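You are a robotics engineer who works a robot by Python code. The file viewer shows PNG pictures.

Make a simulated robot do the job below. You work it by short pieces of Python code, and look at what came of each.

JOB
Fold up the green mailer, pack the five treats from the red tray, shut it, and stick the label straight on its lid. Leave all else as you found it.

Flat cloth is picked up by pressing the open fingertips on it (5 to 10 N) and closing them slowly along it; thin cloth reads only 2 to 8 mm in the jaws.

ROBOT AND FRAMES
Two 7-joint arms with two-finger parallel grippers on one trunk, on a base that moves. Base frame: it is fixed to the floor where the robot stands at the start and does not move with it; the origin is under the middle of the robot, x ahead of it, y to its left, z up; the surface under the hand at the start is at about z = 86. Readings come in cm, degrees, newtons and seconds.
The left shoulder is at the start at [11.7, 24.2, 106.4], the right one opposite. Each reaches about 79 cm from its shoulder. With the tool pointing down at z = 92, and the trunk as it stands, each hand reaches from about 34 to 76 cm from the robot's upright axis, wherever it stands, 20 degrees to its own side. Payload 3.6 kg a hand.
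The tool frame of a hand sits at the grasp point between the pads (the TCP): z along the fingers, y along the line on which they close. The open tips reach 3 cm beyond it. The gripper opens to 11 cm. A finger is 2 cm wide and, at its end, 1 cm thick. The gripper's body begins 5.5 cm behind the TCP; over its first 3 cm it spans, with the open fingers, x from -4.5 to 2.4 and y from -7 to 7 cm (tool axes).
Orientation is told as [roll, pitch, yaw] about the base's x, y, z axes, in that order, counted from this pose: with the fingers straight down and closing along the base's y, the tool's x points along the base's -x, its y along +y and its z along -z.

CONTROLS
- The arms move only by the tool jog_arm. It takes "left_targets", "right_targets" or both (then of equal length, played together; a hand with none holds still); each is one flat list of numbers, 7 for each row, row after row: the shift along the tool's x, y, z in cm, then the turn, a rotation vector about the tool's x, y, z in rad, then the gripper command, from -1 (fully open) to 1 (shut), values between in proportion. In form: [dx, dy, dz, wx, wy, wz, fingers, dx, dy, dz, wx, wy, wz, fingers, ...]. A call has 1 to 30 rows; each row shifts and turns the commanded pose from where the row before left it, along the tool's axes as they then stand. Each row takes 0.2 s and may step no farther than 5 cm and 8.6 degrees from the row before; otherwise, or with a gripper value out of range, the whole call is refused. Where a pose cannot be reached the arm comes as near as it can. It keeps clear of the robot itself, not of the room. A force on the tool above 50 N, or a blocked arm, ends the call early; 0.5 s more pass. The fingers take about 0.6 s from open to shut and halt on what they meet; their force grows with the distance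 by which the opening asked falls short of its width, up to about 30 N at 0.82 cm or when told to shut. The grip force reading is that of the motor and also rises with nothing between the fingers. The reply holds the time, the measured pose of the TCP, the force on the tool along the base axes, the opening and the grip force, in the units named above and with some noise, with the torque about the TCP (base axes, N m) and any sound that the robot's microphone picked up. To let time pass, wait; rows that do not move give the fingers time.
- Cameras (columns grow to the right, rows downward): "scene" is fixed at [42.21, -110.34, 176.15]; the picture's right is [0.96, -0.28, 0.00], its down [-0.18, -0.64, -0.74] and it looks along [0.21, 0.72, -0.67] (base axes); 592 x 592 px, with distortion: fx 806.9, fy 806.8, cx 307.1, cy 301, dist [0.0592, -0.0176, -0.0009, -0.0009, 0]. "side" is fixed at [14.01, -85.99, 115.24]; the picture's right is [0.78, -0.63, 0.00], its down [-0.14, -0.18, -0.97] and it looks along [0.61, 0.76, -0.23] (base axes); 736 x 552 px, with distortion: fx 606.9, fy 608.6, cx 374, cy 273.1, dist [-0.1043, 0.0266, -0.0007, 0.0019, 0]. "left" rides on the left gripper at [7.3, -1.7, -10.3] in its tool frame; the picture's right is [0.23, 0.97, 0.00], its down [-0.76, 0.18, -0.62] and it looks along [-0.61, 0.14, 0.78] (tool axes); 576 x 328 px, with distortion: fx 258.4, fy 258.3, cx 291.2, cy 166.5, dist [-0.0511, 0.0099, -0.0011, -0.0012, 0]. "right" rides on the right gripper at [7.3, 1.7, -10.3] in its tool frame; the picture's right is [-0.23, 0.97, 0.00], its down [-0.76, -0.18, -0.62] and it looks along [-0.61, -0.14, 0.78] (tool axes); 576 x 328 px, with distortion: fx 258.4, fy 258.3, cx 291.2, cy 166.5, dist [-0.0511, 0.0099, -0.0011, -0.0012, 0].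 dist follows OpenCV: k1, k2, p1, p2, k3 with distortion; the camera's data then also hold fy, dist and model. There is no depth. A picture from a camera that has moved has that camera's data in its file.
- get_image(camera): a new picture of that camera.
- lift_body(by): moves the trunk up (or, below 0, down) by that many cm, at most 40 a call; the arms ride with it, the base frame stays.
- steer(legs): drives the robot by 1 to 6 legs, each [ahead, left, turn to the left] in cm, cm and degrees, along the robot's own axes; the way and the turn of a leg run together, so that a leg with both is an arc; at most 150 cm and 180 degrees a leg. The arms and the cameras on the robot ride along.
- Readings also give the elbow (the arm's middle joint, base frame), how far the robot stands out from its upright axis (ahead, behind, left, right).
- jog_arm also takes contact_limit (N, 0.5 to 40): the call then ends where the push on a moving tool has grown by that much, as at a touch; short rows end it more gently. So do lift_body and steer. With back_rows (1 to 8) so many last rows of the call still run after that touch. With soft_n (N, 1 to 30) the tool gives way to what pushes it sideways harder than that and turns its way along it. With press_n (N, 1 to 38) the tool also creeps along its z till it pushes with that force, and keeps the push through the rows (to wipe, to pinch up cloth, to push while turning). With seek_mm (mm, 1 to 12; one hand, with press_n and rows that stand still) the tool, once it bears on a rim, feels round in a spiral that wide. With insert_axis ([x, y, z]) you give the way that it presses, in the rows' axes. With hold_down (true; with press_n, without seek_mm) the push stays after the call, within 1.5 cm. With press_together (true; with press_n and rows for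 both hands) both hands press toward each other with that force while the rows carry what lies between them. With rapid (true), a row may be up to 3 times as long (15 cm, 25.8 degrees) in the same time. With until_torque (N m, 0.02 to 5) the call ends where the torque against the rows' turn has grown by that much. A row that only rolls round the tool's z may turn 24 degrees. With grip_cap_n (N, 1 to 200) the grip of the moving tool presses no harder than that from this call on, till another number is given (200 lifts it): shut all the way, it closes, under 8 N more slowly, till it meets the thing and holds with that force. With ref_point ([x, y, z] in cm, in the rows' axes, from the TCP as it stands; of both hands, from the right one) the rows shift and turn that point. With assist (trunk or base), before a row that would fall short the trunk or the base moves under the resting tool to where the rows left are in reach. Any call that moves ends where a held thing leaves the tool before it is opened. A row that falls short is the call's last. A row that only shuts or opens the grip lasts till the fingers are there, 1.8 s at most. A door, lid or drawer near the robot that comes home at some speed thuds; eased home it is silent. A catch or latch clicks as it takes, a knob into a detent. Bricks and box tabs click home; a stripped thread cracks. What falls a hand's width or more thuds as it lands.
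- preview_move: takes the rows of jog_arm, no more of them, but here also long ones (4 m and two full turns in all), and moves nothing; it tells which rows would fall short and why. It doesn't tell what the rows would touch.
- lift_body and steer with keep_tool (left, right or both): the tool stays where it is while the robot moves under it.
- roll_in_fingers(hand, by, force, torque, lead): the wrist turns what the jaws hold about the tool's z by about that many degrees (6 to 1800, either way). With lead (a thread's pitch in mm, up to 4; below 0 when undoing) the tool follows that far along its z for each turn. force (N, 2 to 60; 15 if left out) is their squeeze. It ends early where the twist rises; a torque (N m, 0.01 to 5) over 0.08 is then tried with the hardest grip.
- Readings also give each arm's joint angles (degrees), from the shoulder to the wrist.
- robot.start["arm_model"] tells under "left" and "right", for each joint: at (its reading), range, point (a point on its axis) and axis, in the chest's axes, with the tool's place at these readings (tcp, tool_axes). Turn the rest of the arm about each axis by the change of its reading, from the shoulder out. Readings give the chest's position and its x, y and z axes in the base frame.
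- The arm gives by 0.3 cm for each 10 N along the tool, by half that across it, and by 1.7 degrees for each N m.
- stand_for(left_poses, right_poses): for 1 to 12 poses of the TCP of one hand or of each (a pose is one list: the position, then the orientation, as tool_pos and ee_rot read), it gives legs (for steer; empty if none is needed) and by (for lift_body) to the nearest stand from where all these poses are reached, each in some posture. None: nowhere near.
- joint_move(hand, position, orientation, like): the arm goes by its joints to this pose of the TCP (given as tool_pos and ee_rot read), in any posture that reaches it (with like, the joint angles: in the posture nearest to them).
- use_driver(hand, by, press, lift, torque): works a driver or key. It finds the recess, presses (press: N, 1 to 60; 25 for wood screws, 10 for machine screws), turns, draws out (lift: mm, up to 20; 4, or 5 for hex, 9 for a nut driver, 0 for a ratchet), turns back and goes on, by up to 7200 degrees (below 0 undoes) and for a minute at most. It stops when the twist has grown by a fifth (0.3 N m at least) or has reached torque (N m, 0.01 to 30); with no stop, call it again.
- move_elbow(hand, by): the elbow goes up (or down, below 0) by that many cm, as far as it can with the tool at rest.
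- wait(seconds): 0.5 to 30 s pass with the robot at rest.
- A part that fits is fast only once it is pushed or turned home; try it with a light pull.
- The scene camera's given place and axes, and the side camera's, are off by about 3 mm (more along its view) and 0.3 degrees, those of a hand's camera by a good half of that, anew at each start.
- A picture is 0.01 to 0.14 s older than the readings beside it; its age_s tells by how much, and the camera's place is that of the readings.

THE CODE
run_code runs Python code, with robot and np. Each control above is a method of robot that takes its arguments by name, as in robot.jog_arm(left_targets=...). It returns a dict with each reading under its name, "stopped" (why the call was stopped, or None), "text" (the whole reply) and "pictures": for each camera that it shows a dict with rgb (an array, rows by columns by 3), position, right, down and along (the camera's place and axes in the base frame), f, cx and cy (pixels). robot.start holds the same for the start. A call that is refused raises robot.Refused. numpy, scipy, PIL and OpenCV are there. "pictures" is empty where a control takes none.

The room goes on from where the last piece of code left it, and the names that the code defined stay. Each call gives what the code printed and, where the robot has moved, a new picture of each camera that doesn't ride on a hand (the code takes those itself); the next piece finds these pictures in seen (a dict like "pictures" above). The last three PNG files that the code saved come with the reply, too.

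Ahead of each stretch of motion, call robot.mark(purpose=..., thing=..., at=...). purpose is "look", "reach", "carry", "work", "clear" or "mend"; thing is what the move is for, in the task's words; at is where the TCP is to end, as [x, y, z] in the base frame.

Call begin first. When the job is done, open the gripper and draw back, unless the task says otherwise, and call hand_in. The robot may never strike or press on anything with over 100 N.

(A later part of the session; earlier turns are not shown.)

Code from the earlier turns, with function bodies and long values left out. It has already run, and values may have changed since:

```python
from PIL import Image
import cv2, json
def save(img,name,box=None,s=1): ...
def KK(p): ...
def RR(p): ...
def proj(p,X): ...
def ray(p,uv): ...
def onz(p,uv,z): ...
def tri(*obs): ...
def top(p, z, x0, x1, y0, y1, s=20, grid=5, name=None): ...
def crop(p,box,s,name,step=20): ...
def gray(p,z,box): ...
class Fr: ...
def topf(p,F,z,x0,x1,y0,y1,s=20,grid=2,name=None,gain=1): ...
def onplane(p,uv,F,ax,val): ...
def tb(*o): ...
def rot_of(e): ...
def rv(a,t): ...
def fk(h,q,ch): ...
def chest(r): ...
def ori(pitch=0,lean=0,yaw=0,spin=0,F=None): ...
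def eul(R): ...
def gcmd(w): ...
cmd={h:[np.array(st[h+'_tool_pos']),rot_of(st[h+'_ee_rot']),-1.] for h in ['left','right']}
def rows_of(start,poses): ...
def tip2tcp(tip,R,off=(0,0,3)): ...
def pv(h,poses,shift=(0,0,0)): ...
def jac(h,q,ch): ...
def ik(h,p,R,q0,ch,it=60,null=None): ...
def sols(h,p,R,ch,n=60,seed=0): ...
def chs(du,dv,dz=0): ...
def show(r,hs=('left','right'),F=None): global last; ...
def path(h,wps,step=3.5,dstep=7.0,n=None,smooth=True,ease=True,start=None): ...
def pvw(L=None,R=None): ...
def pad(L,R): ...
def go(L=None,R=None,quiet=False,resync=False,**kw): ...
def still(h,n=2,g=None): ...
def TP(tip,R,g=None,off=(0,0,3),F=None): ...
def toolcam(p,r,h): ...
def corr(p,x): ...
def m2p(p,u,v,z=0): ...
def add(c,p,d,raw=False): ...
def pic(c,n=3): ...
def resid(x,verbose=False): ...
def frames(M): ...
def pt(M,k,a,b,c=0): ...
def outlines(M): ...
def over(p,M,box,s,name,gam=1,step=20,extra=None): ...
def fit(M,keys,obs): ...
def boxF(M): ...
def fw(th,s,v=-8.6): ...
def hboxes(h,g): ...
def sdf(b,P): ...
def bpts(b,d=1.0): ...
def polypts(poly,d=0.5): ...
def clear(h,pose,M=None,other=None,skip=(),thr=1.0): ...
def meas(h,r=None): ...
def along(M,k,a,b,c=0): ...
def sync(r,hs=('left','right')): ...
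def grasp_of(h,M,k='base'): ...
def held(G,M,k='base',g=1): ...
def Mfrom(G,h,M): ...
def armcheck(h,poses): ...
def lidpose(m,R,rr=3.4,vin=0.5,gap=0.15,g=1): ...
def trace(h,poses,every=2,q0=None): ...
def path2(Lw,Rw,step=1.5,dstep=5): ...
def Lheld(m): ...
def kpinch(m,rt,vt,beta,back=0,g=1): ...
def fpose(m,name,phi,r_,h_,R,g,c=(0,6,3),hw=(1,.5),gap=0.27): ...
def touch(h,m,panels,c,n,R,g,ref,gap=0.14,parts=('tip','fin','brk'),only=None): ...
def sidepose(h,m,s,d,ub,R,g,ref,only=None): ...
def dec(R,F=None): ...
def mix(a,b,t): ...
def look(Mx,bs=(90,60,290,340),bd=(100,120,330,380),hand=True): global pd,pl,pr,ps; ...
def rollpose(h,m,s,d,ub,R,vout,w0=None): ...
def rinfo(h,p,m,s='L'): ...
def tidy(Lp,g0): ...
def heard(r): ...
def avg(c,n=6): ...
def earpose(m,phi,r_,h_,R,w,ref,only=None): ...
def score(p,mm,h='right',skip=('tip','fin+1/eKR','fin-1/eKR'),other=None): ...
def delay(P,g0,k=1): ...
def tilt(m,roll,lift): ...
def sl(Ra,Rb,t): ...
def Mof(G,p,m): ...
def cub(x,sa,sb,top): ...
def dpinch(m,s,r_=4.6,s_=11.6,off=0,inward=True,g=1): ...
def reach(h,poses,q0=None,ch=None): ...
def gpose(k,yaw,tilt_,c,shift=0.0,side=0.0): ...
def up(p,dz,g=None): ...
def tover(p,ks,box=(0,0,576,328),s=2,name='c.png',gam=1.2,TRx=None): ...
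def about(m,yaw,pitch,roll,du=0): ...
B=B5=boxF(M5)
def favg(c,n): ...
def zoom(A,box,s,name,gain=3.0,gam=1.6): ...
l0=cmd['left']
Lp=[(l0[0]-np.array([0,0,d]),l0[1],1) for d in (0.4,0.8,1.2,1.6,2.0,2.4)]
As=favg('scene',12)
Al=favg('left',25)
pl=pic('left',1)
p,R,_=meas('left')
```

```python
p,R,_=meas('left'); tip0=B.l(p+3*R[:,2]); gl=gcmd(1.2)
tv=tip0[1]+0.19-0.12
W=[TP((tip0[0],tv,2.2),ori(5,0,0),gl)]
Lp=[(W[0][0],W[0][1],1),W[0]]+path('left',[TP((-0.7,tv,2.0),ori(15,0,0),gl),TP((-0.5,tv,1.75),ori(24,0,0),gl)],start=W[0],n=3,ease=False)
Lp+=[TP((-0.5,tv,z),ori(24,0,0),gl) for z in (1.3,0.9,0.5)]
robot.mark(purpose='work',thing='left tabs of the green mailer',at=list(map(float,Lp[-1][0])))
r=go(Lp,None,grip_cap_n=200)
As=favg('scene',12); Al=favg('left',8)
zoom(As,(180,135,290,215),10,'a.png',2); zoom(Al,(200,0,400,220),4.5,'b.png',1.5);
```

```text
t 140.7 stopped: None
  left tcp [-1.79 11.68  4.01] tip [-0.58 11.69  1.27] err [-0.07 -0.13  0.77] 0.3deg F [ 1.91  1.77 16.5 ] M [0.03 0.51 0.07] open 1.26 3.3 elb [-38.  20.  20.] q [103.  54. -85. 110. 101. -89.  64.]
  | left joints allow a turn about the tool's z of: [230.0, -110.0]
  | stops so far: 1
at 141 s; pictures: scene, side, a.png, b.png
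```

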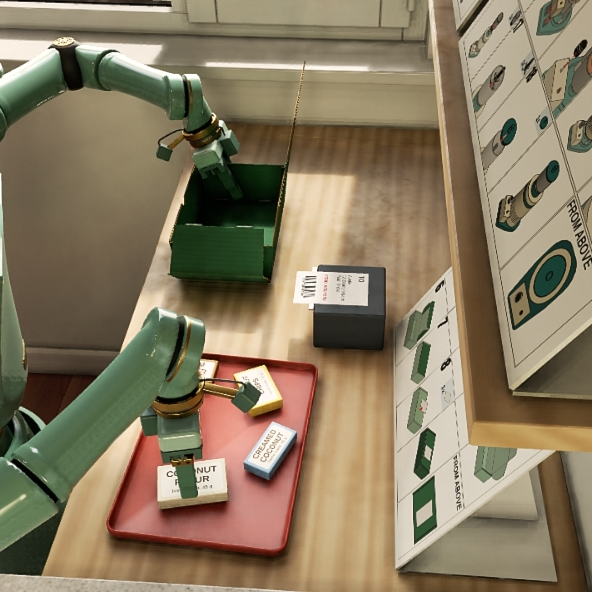

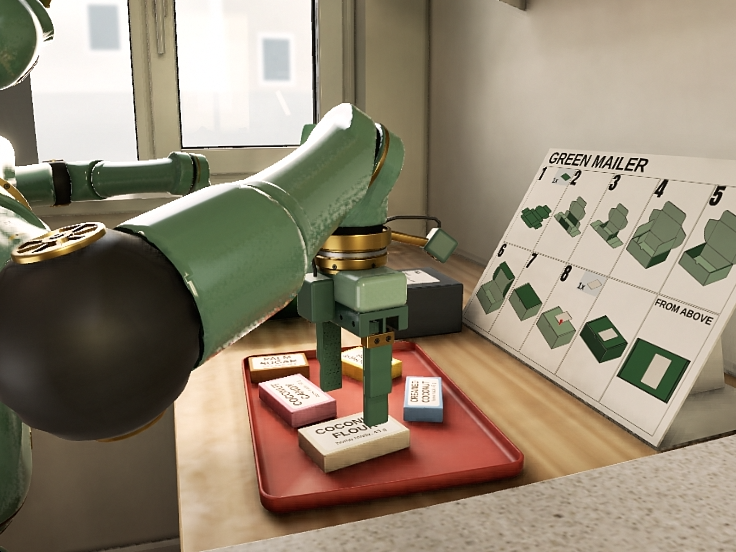

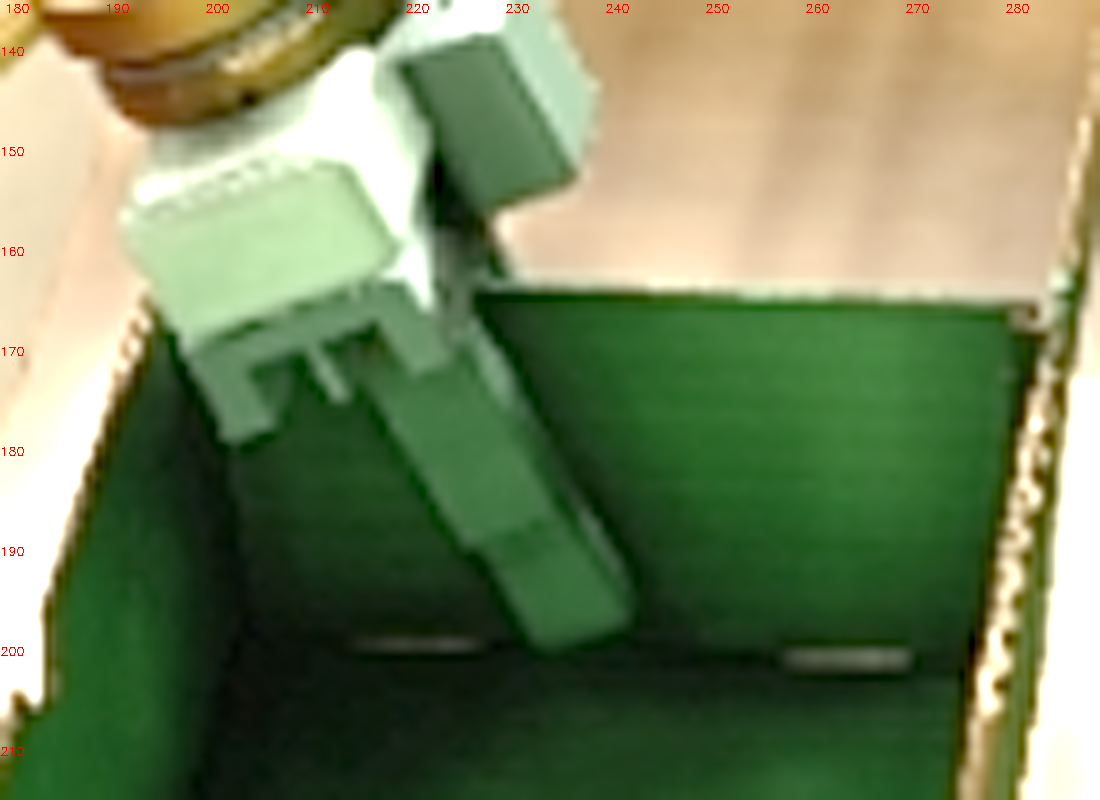

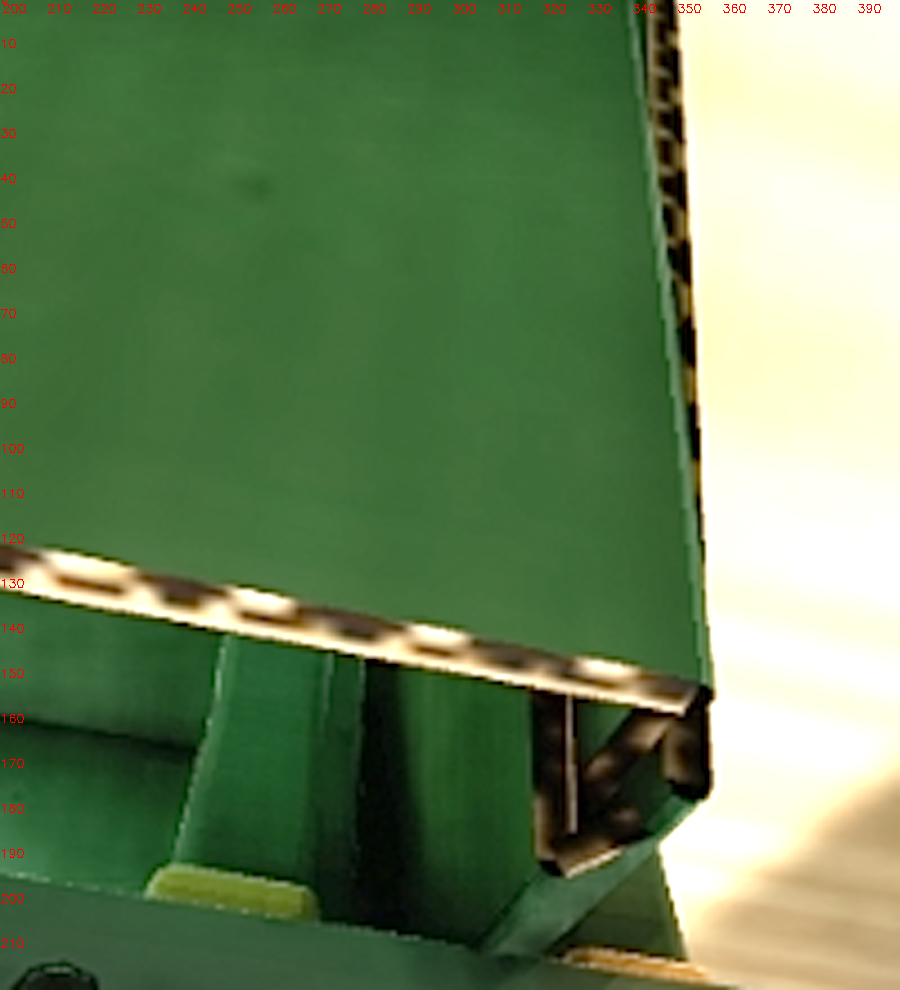

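```python
A0=favg('left',6)
Lp=[TP((-0.5,tv,z),ori(24,0,0),gl) for z in (0.1,-0.25,-0.55,-0.55,-0.55)]
robot.mark(purpose='work',thing='left tabs of the green mailer',at=list(map(float,Lp[-1][0])))
r=go(Lp,None)
Al=favg('left',8); As=favg('scene',10)
Image.fromarray(np.hstack([zoom(A0,(290,125,370,215),9,None,1.6),zoom(Al,(290,125,370,215),9,None,1.6)])).save('b.png'); zoom(As,(180,135,290,215),10,'a.png',2);
```

```text
t 141.7 stopped: None
  left tcp [-1.79 11.71  3.67] tip [-0.63 11.72  0.9 ] err [-0.07 -0.1   1.48] 1.2deg F [ 1.6   2.61 32.6 ] M [0.04 1.24 0.09] open 1.3 4.9 elb [-38.  20.  20.] q [103.  53. -85. 109. 102. -89.  64.]
  | left joints allow a turn about the tool's z of: [230.0, -110.0]
  | stops so far: 1
at 142 s; pictures: scene, side, b.png, a.png
```

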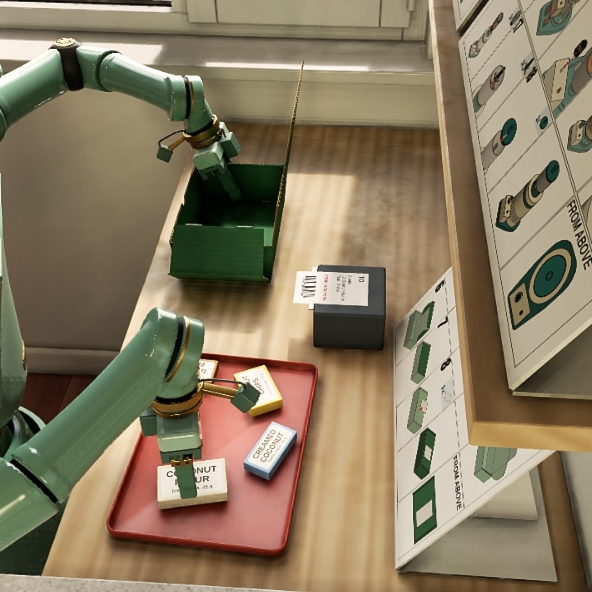

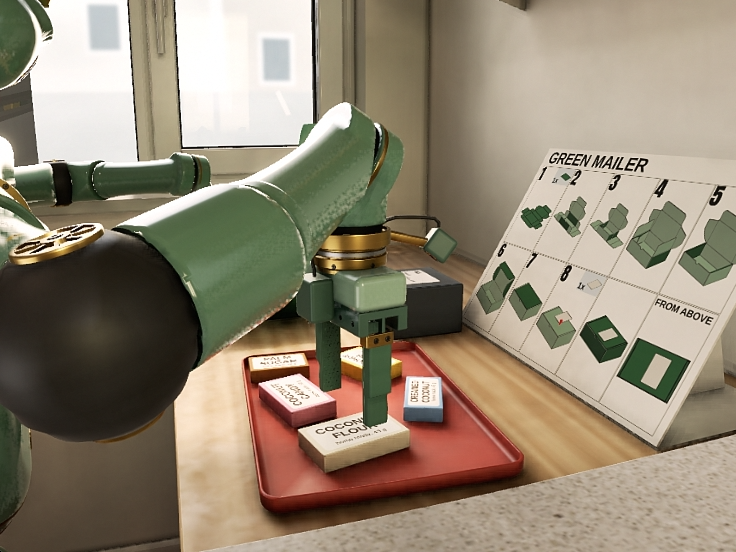

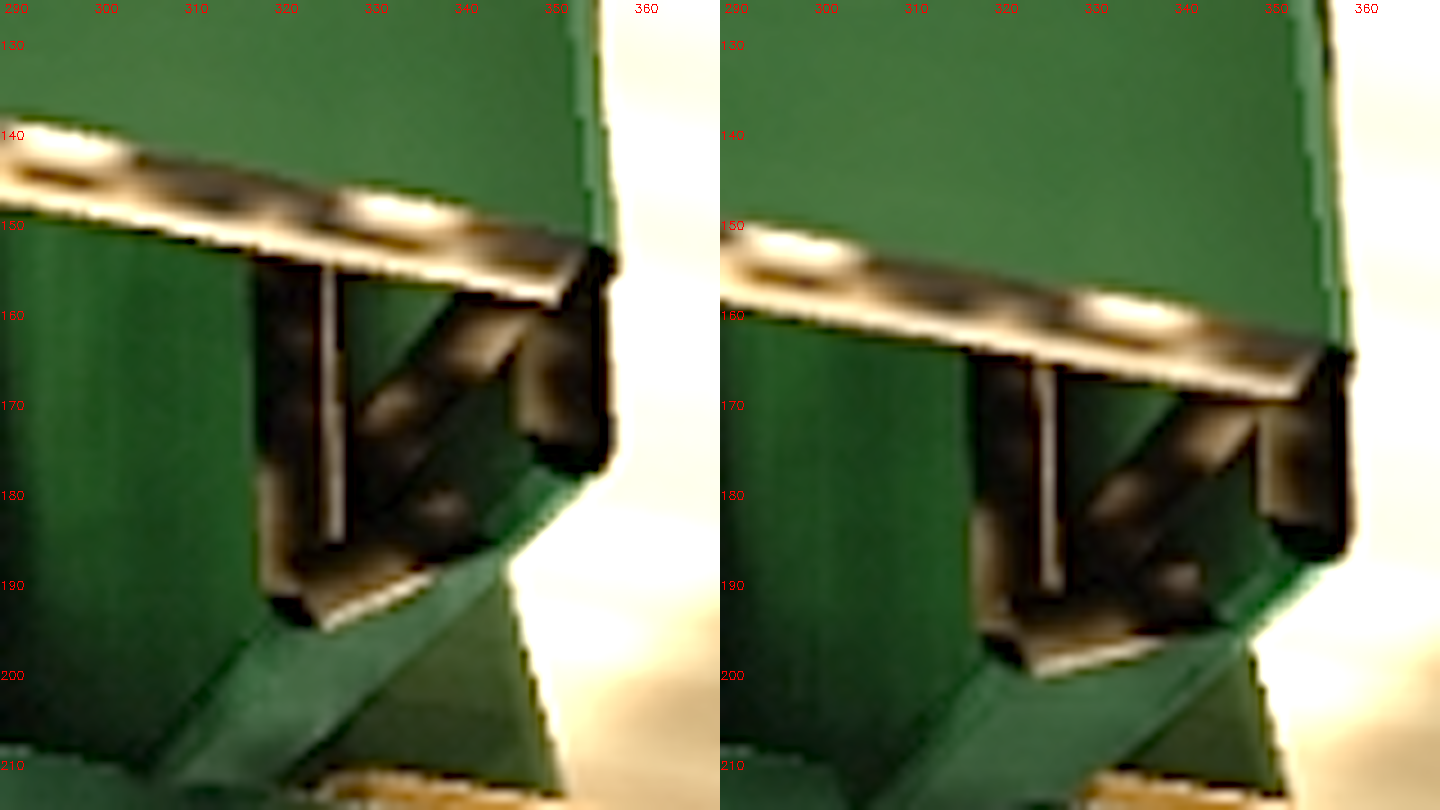

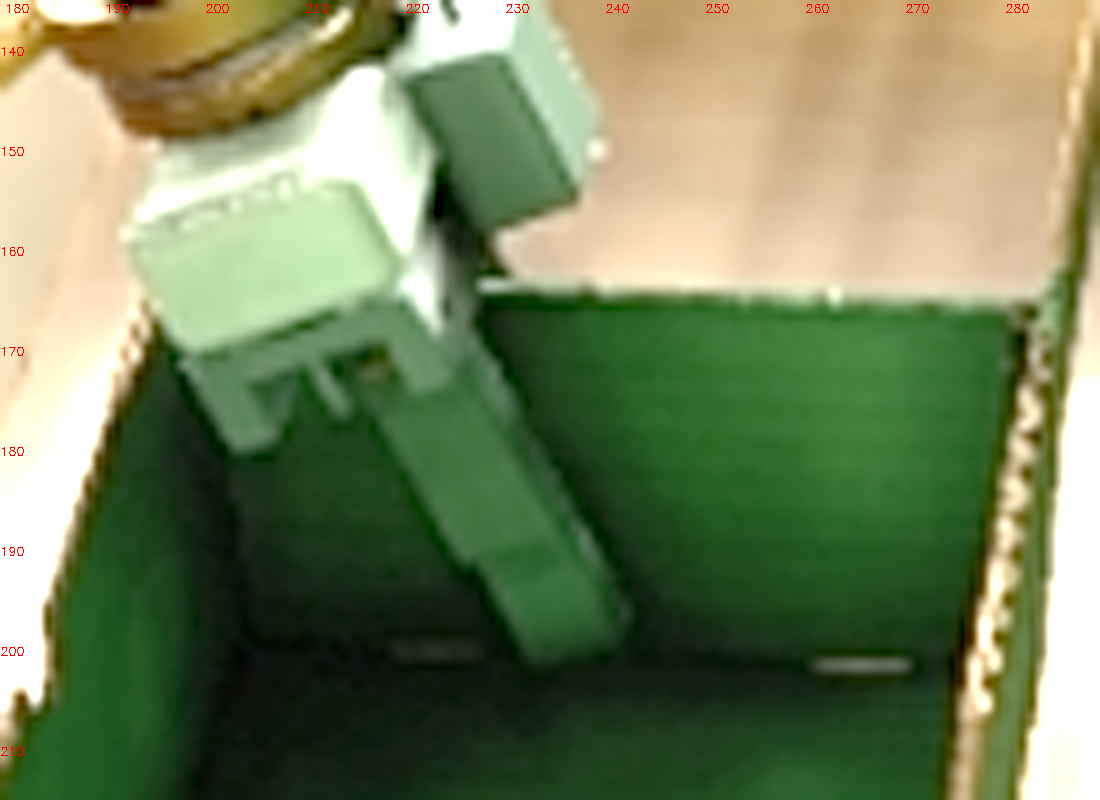

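```python
q=TP((-0.5,tv+0.12,-0.65),ori(24,0,0),1)
r=go([q,q,q,q],None)
A0=Al; Al=favg('left',8); As=favg('scene',10)
Image.fromarray(np.hstack([zoom(A0,(290,125,370,215),9,None,1.6),zoom(Al,(290,125,370,215),9,None,1.6)])).save('b.png'); zoom(As,(180,135,290,215),10,'a.png',2);
```

```text
t 143.4 stopped: None
  left tcp [-1.81 11.81  3.66] tip [-0.66 11.8   0.89] err [-0.09 -0.12  1.57] 1.5deg F [ 0.06  3.32 30.7 ] M [-0.02  0.39  0.02] open 0.88 29.8 elb [-38.  20.  20.] q [103.  53. -85. 109. 102. -89.  63.]
  | left joints allow a turn about the tool's z of: [230.0, -110.0]
  | stops so far: 1
at 143 s; pictures: scene, side, b.png, a.png
```

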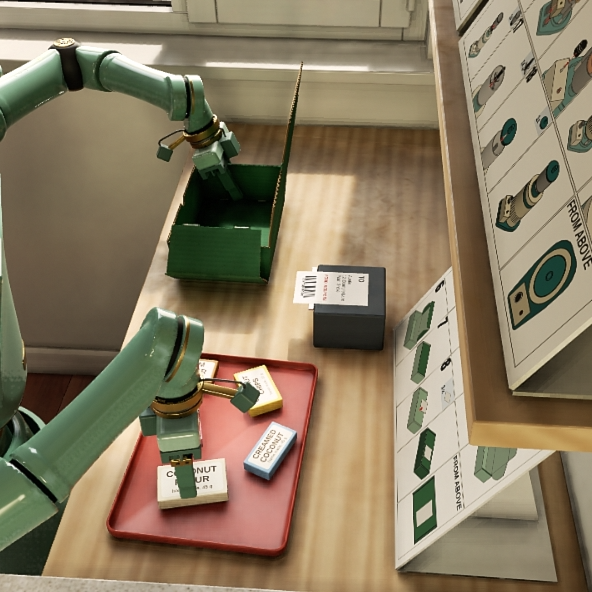

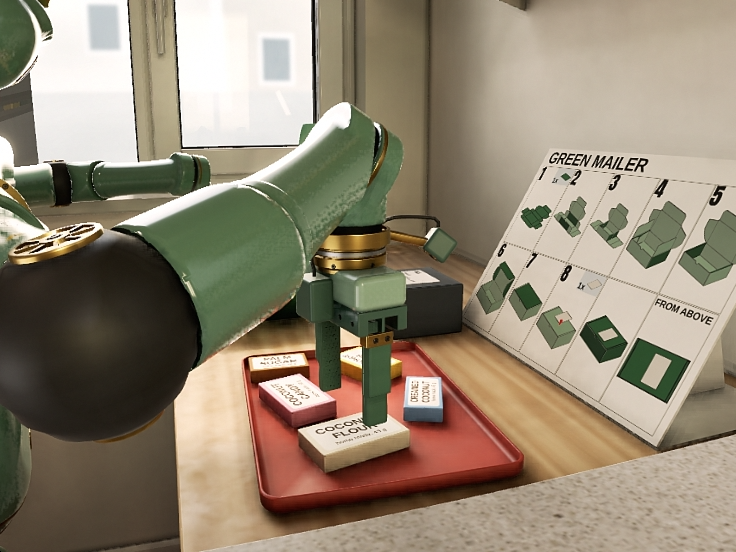

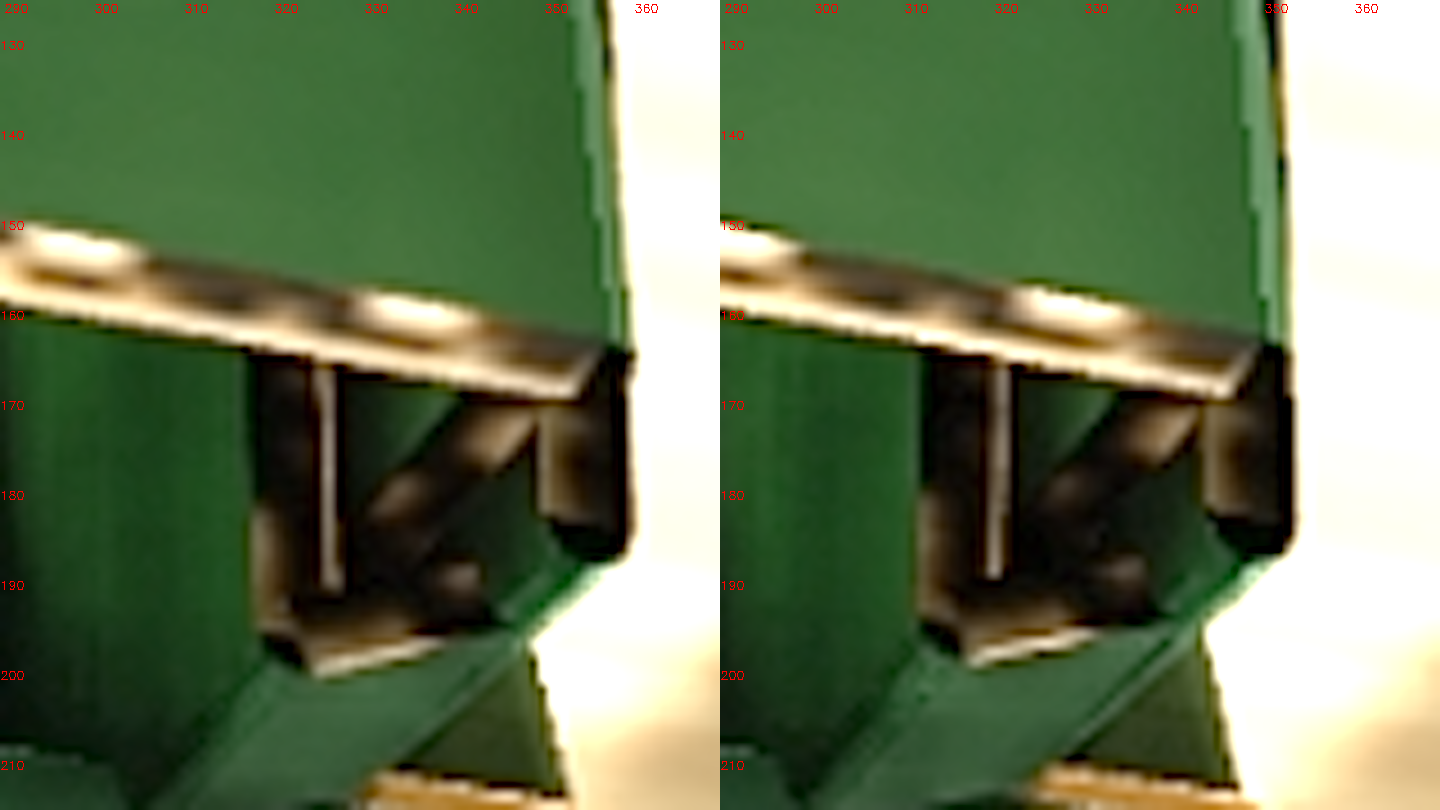

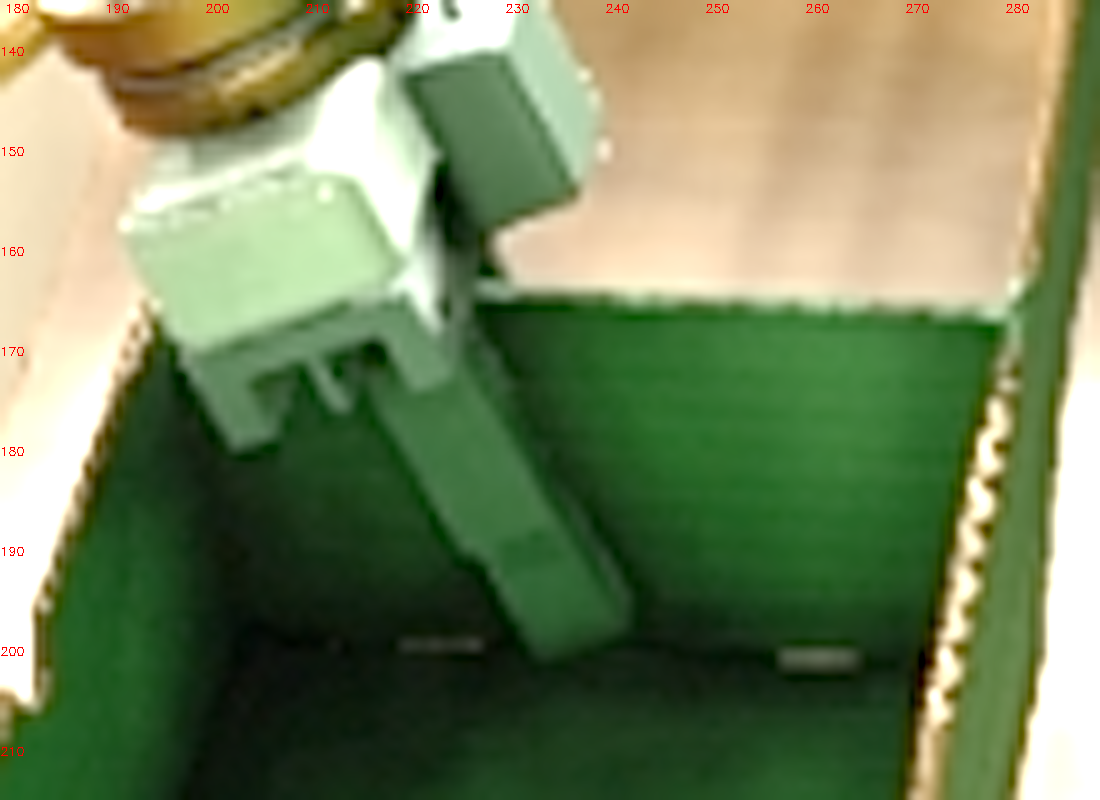

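```python
q2=TP((-0.5,tv-0.18,-0.65),ori(24,0,0),gcmd(1.8))
r=go([q2,q2,q2],None)
A0=Al; Al=favg('left',8); As=favg('scene',16)
Image.fromarray(np.hstack([zoom(A0,(260,125,370,215),7,None,1.6),zoom(Al,(260,125,370,215),7,None,1.6)])).save('b.png'); zoom(As,(180,135,290,215),10,'a.png',2.5);
```

```text
t 144.1 stopped: None
  left tcp [-1.85 11.54  3.72] tip [-0.69 11.5   0.95] err [-0.13 -0.09  1.63] 1.5deg F [ 1.88  8.79 31.3 ] M [-0.34  1.39 -0.3 ] open 1.78 0.1 elb [-38.  20.  20.] q [103.  53. -85. 109. 102. -89.  62.]
  | left joints allow a turn about the tool's z of: [230.0, -110.0]
  | stops so far: 1
at 145 s; pictures: scene, side, b.png, a.png
```

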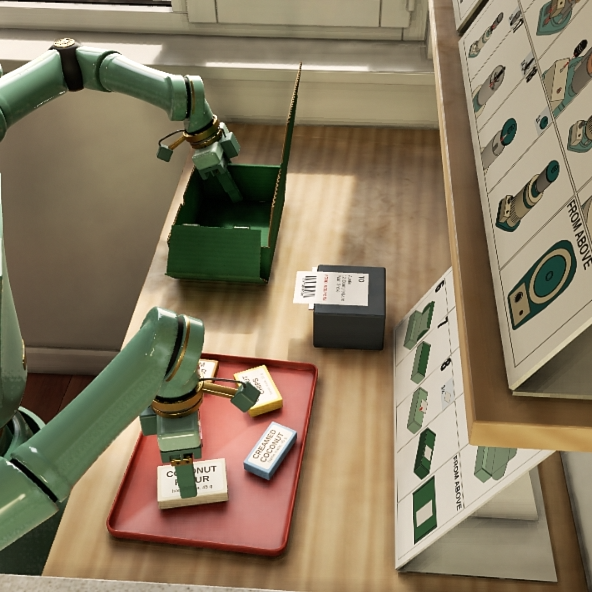

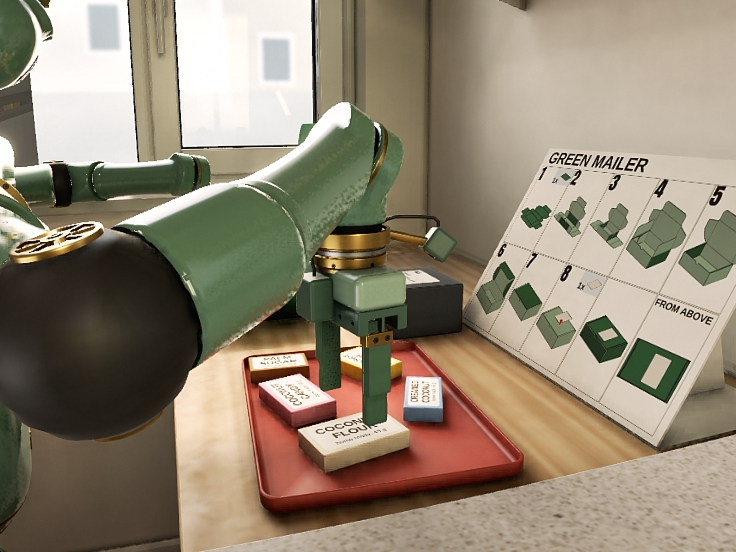

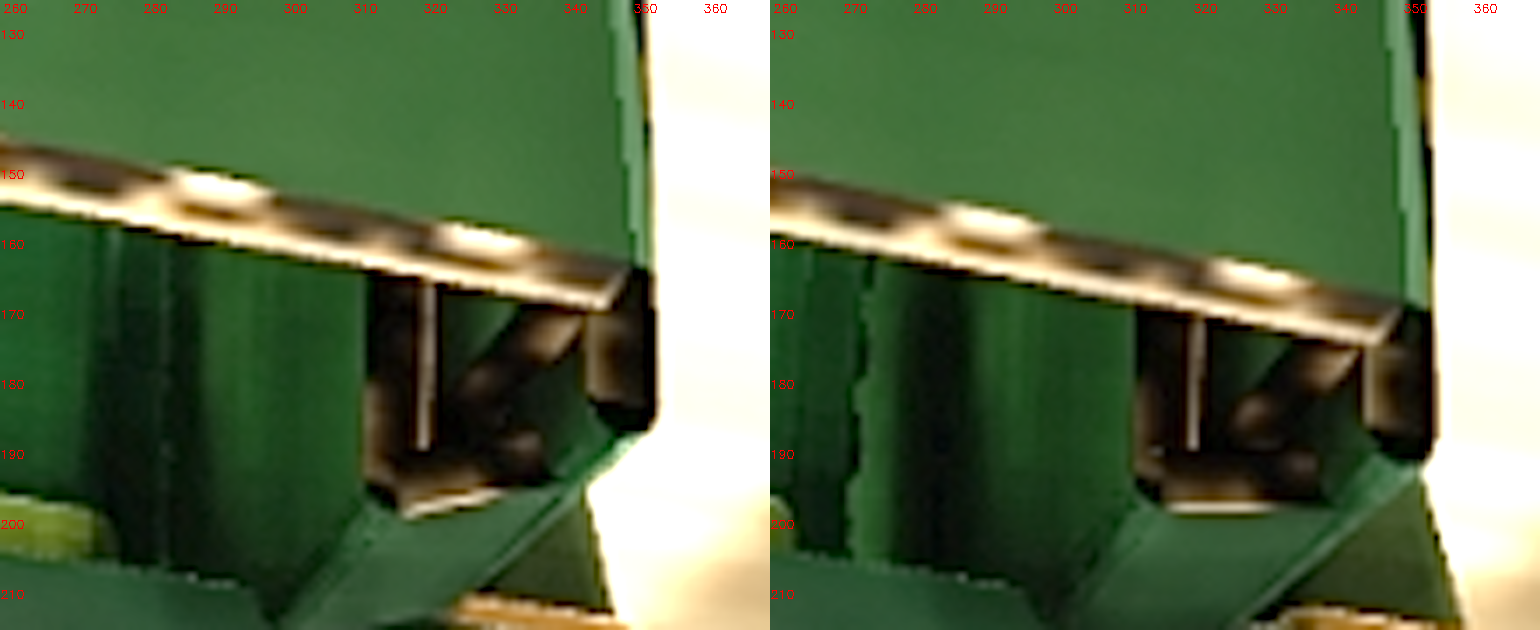

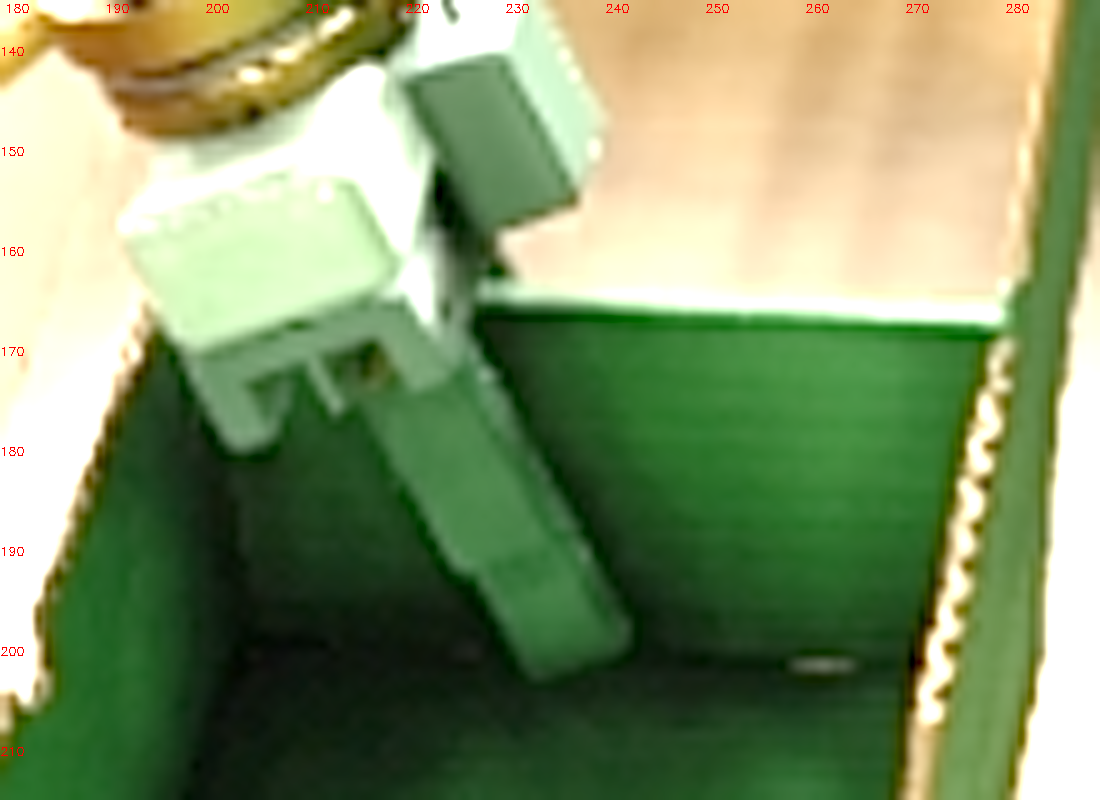

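```python
c0=cmd['left']; e=np.array([2.4,0,-5.5]); edge=c0[0]+c0[1]@e; R2=ori(27,0,0)
Lp=[(edge-R2@e-np.array([0,0,d]),R2,c0[2]) for d in (0.2,0.4,0.55,0.55,0.55)]
r=go(Lp,None)
A0=Al; Al=favg('left',8); As=favg('scene',16)
Image.fromarray(np.hstack([zoom(A0,(260,125,370,225),7,None,1.6),zoom(Al,(260,125,370,225),7,None,1.6)])).save('b.png'); zoom(As,(180,135,290,215),10,'a.png',2.5);
```

```text
t 146.0 stopped: None
  left tcp [-1.66 11.52  3.56] tip [-0.38 11.49  0.84] err [-0.14 -0.1   1.78] 2.1deg F [ 1.53  7.7  41.3 ] M [-0.27  1.89 -0.34] open 1.78 0.0 elb [-39.  20.  20.] q [102.  54. -84. 110. 100. -86.  62.]
  | left joints allow a turn about the tool's z of: [230.0, -110.0]
  | stops so far: 1
at 146 s; pictures: scene, side, b.png, a.png
```

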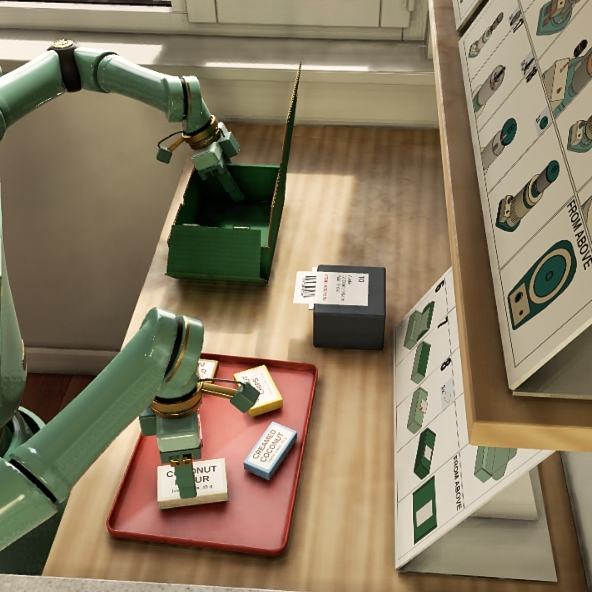

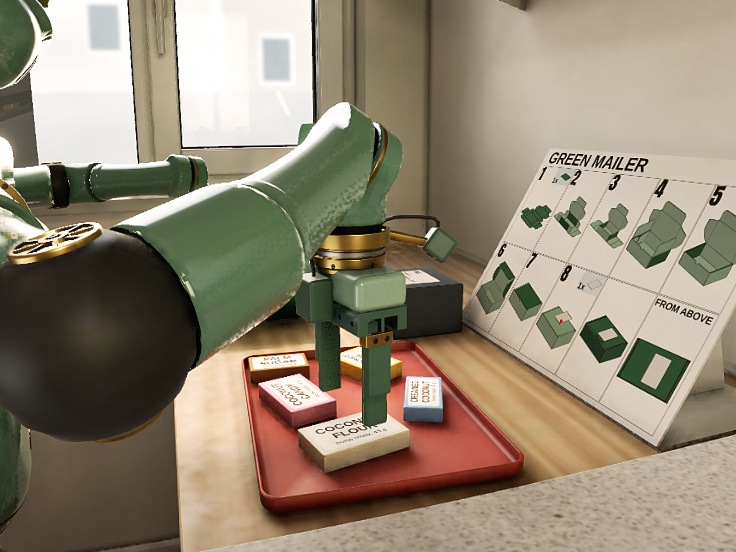

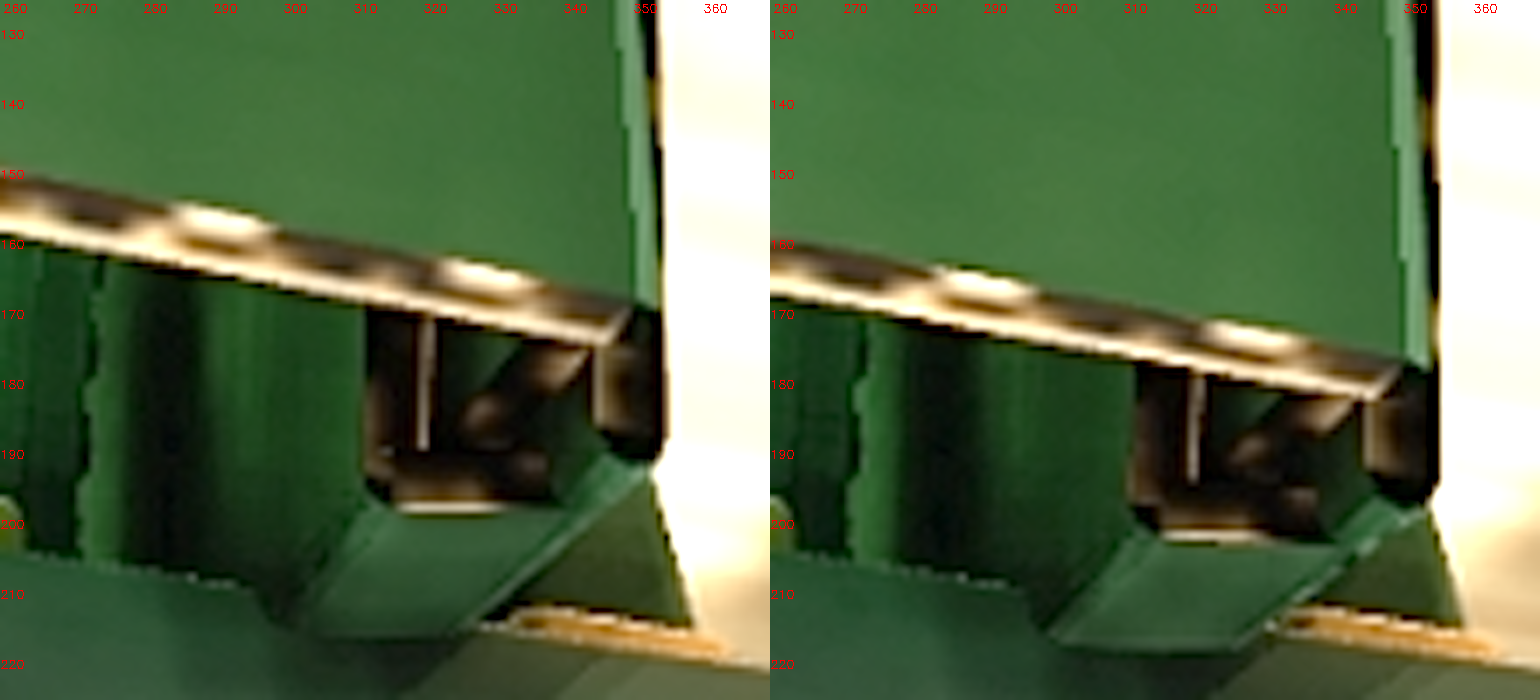

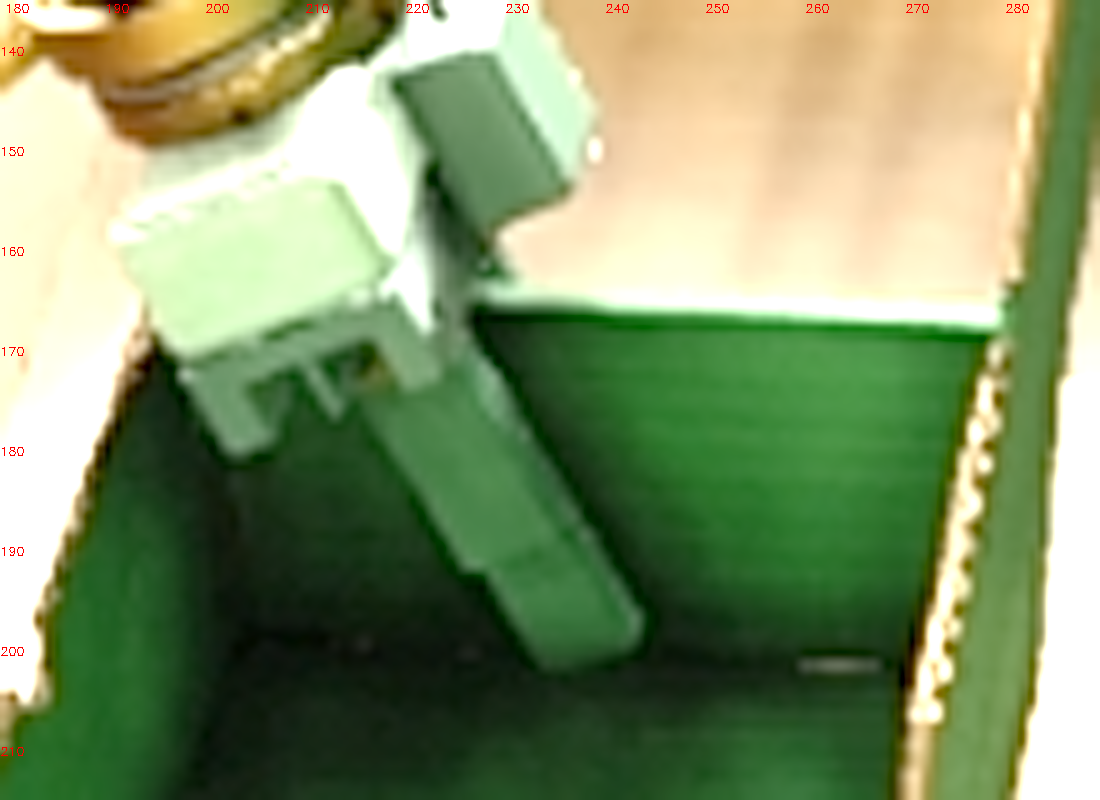

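```python
c0=cmd['left']
Lp=[(c0[0]+np.array([0,0,d])+B.R@np.array([0,0.1*min(1,d),0]),c0[1],c0[2]) for d in (0.5,1.0,1.5,2.0,2.4,2.6,2.6)]
robot.mark(purpose='clear',thing='left side wall of the green mailer',at=list(map(float,Lp[-1][0])))
r=go(Lp,None)
A0=Al; Al=favg('left',8); As=favg('scene',16)
Image.fromarray(np.hstack([zoom(A0,(260,125,370,225),7,None,1.6),zoom(Al,(260,125,370,225),7,None,1.6)])).save('b.png'); zoom(As,(180,135,290,215),10,'a.png',2.5);
```

```text
t 148.4 stopped: None
  left tcp [-1.5  11.61  4.32] tip [-0.13 11.61  1.65] err [ 0.02 -0.11 -0.06] 0.3deg F [-0.04  0.41  0.2 ] M [-0.03  0.01  0.  ] open 1.78 0.1 elb [-39.  20.  19.] q [102.  55. -83. 112.  98. -86.  64.]
  | left joints allow a turn about the tool's z of: [230.0, -110.0]
  | stops so far: 1
at 148 s; pictures: scene, side, b.png, a.png
```

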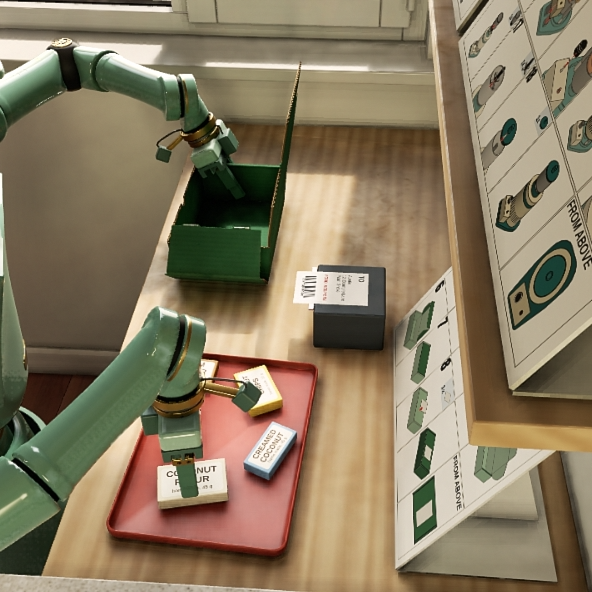

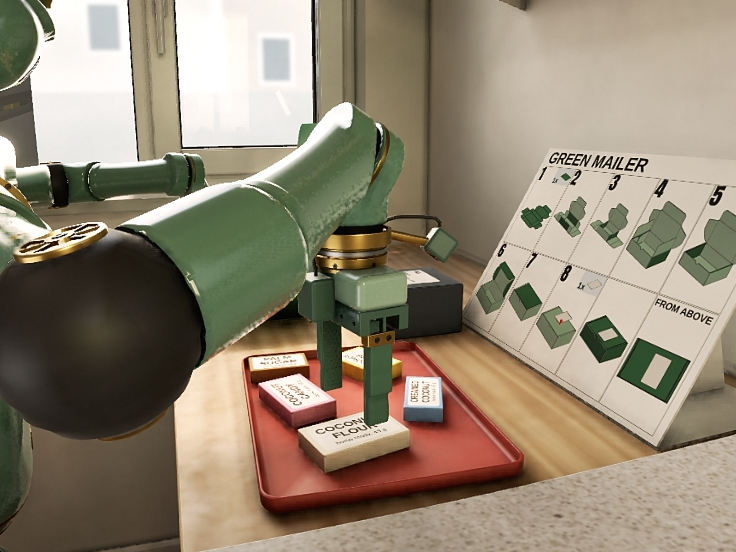

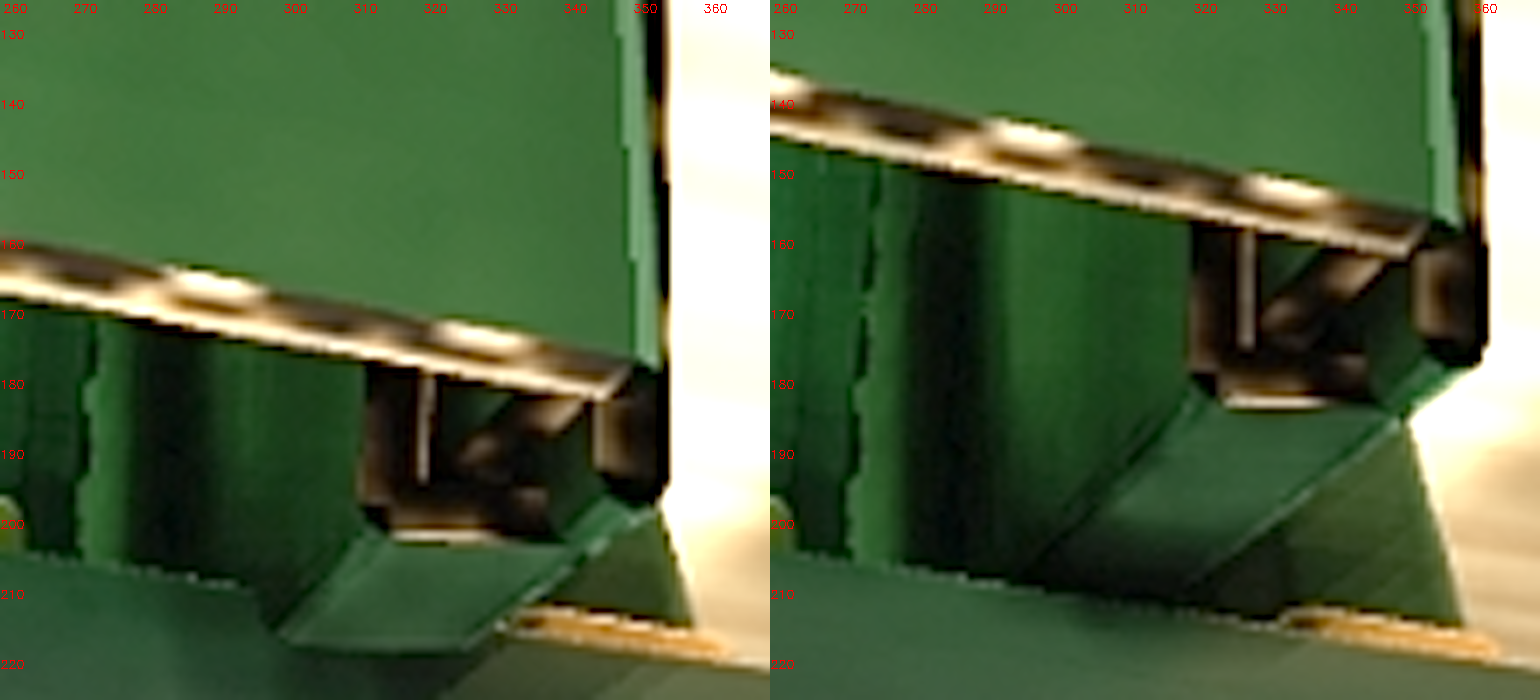

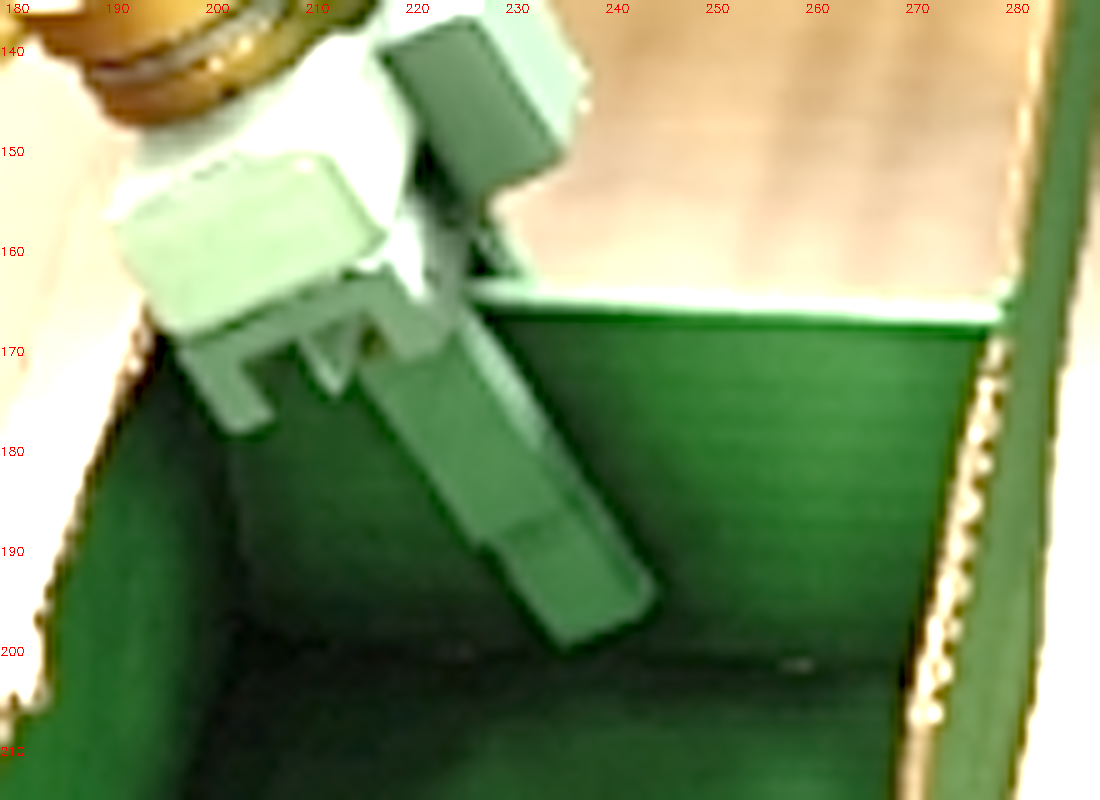

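```python
ps=pic('scene',8); pd=pic('side',3)
crop(dict(rgb=(255*(ps['rgb']/255.)**(1/1.7)).astype(np.uint8)),(155,50,315,295),4.6,'a.png',10)
```

```text
at 148 s; pictures: a.png
```

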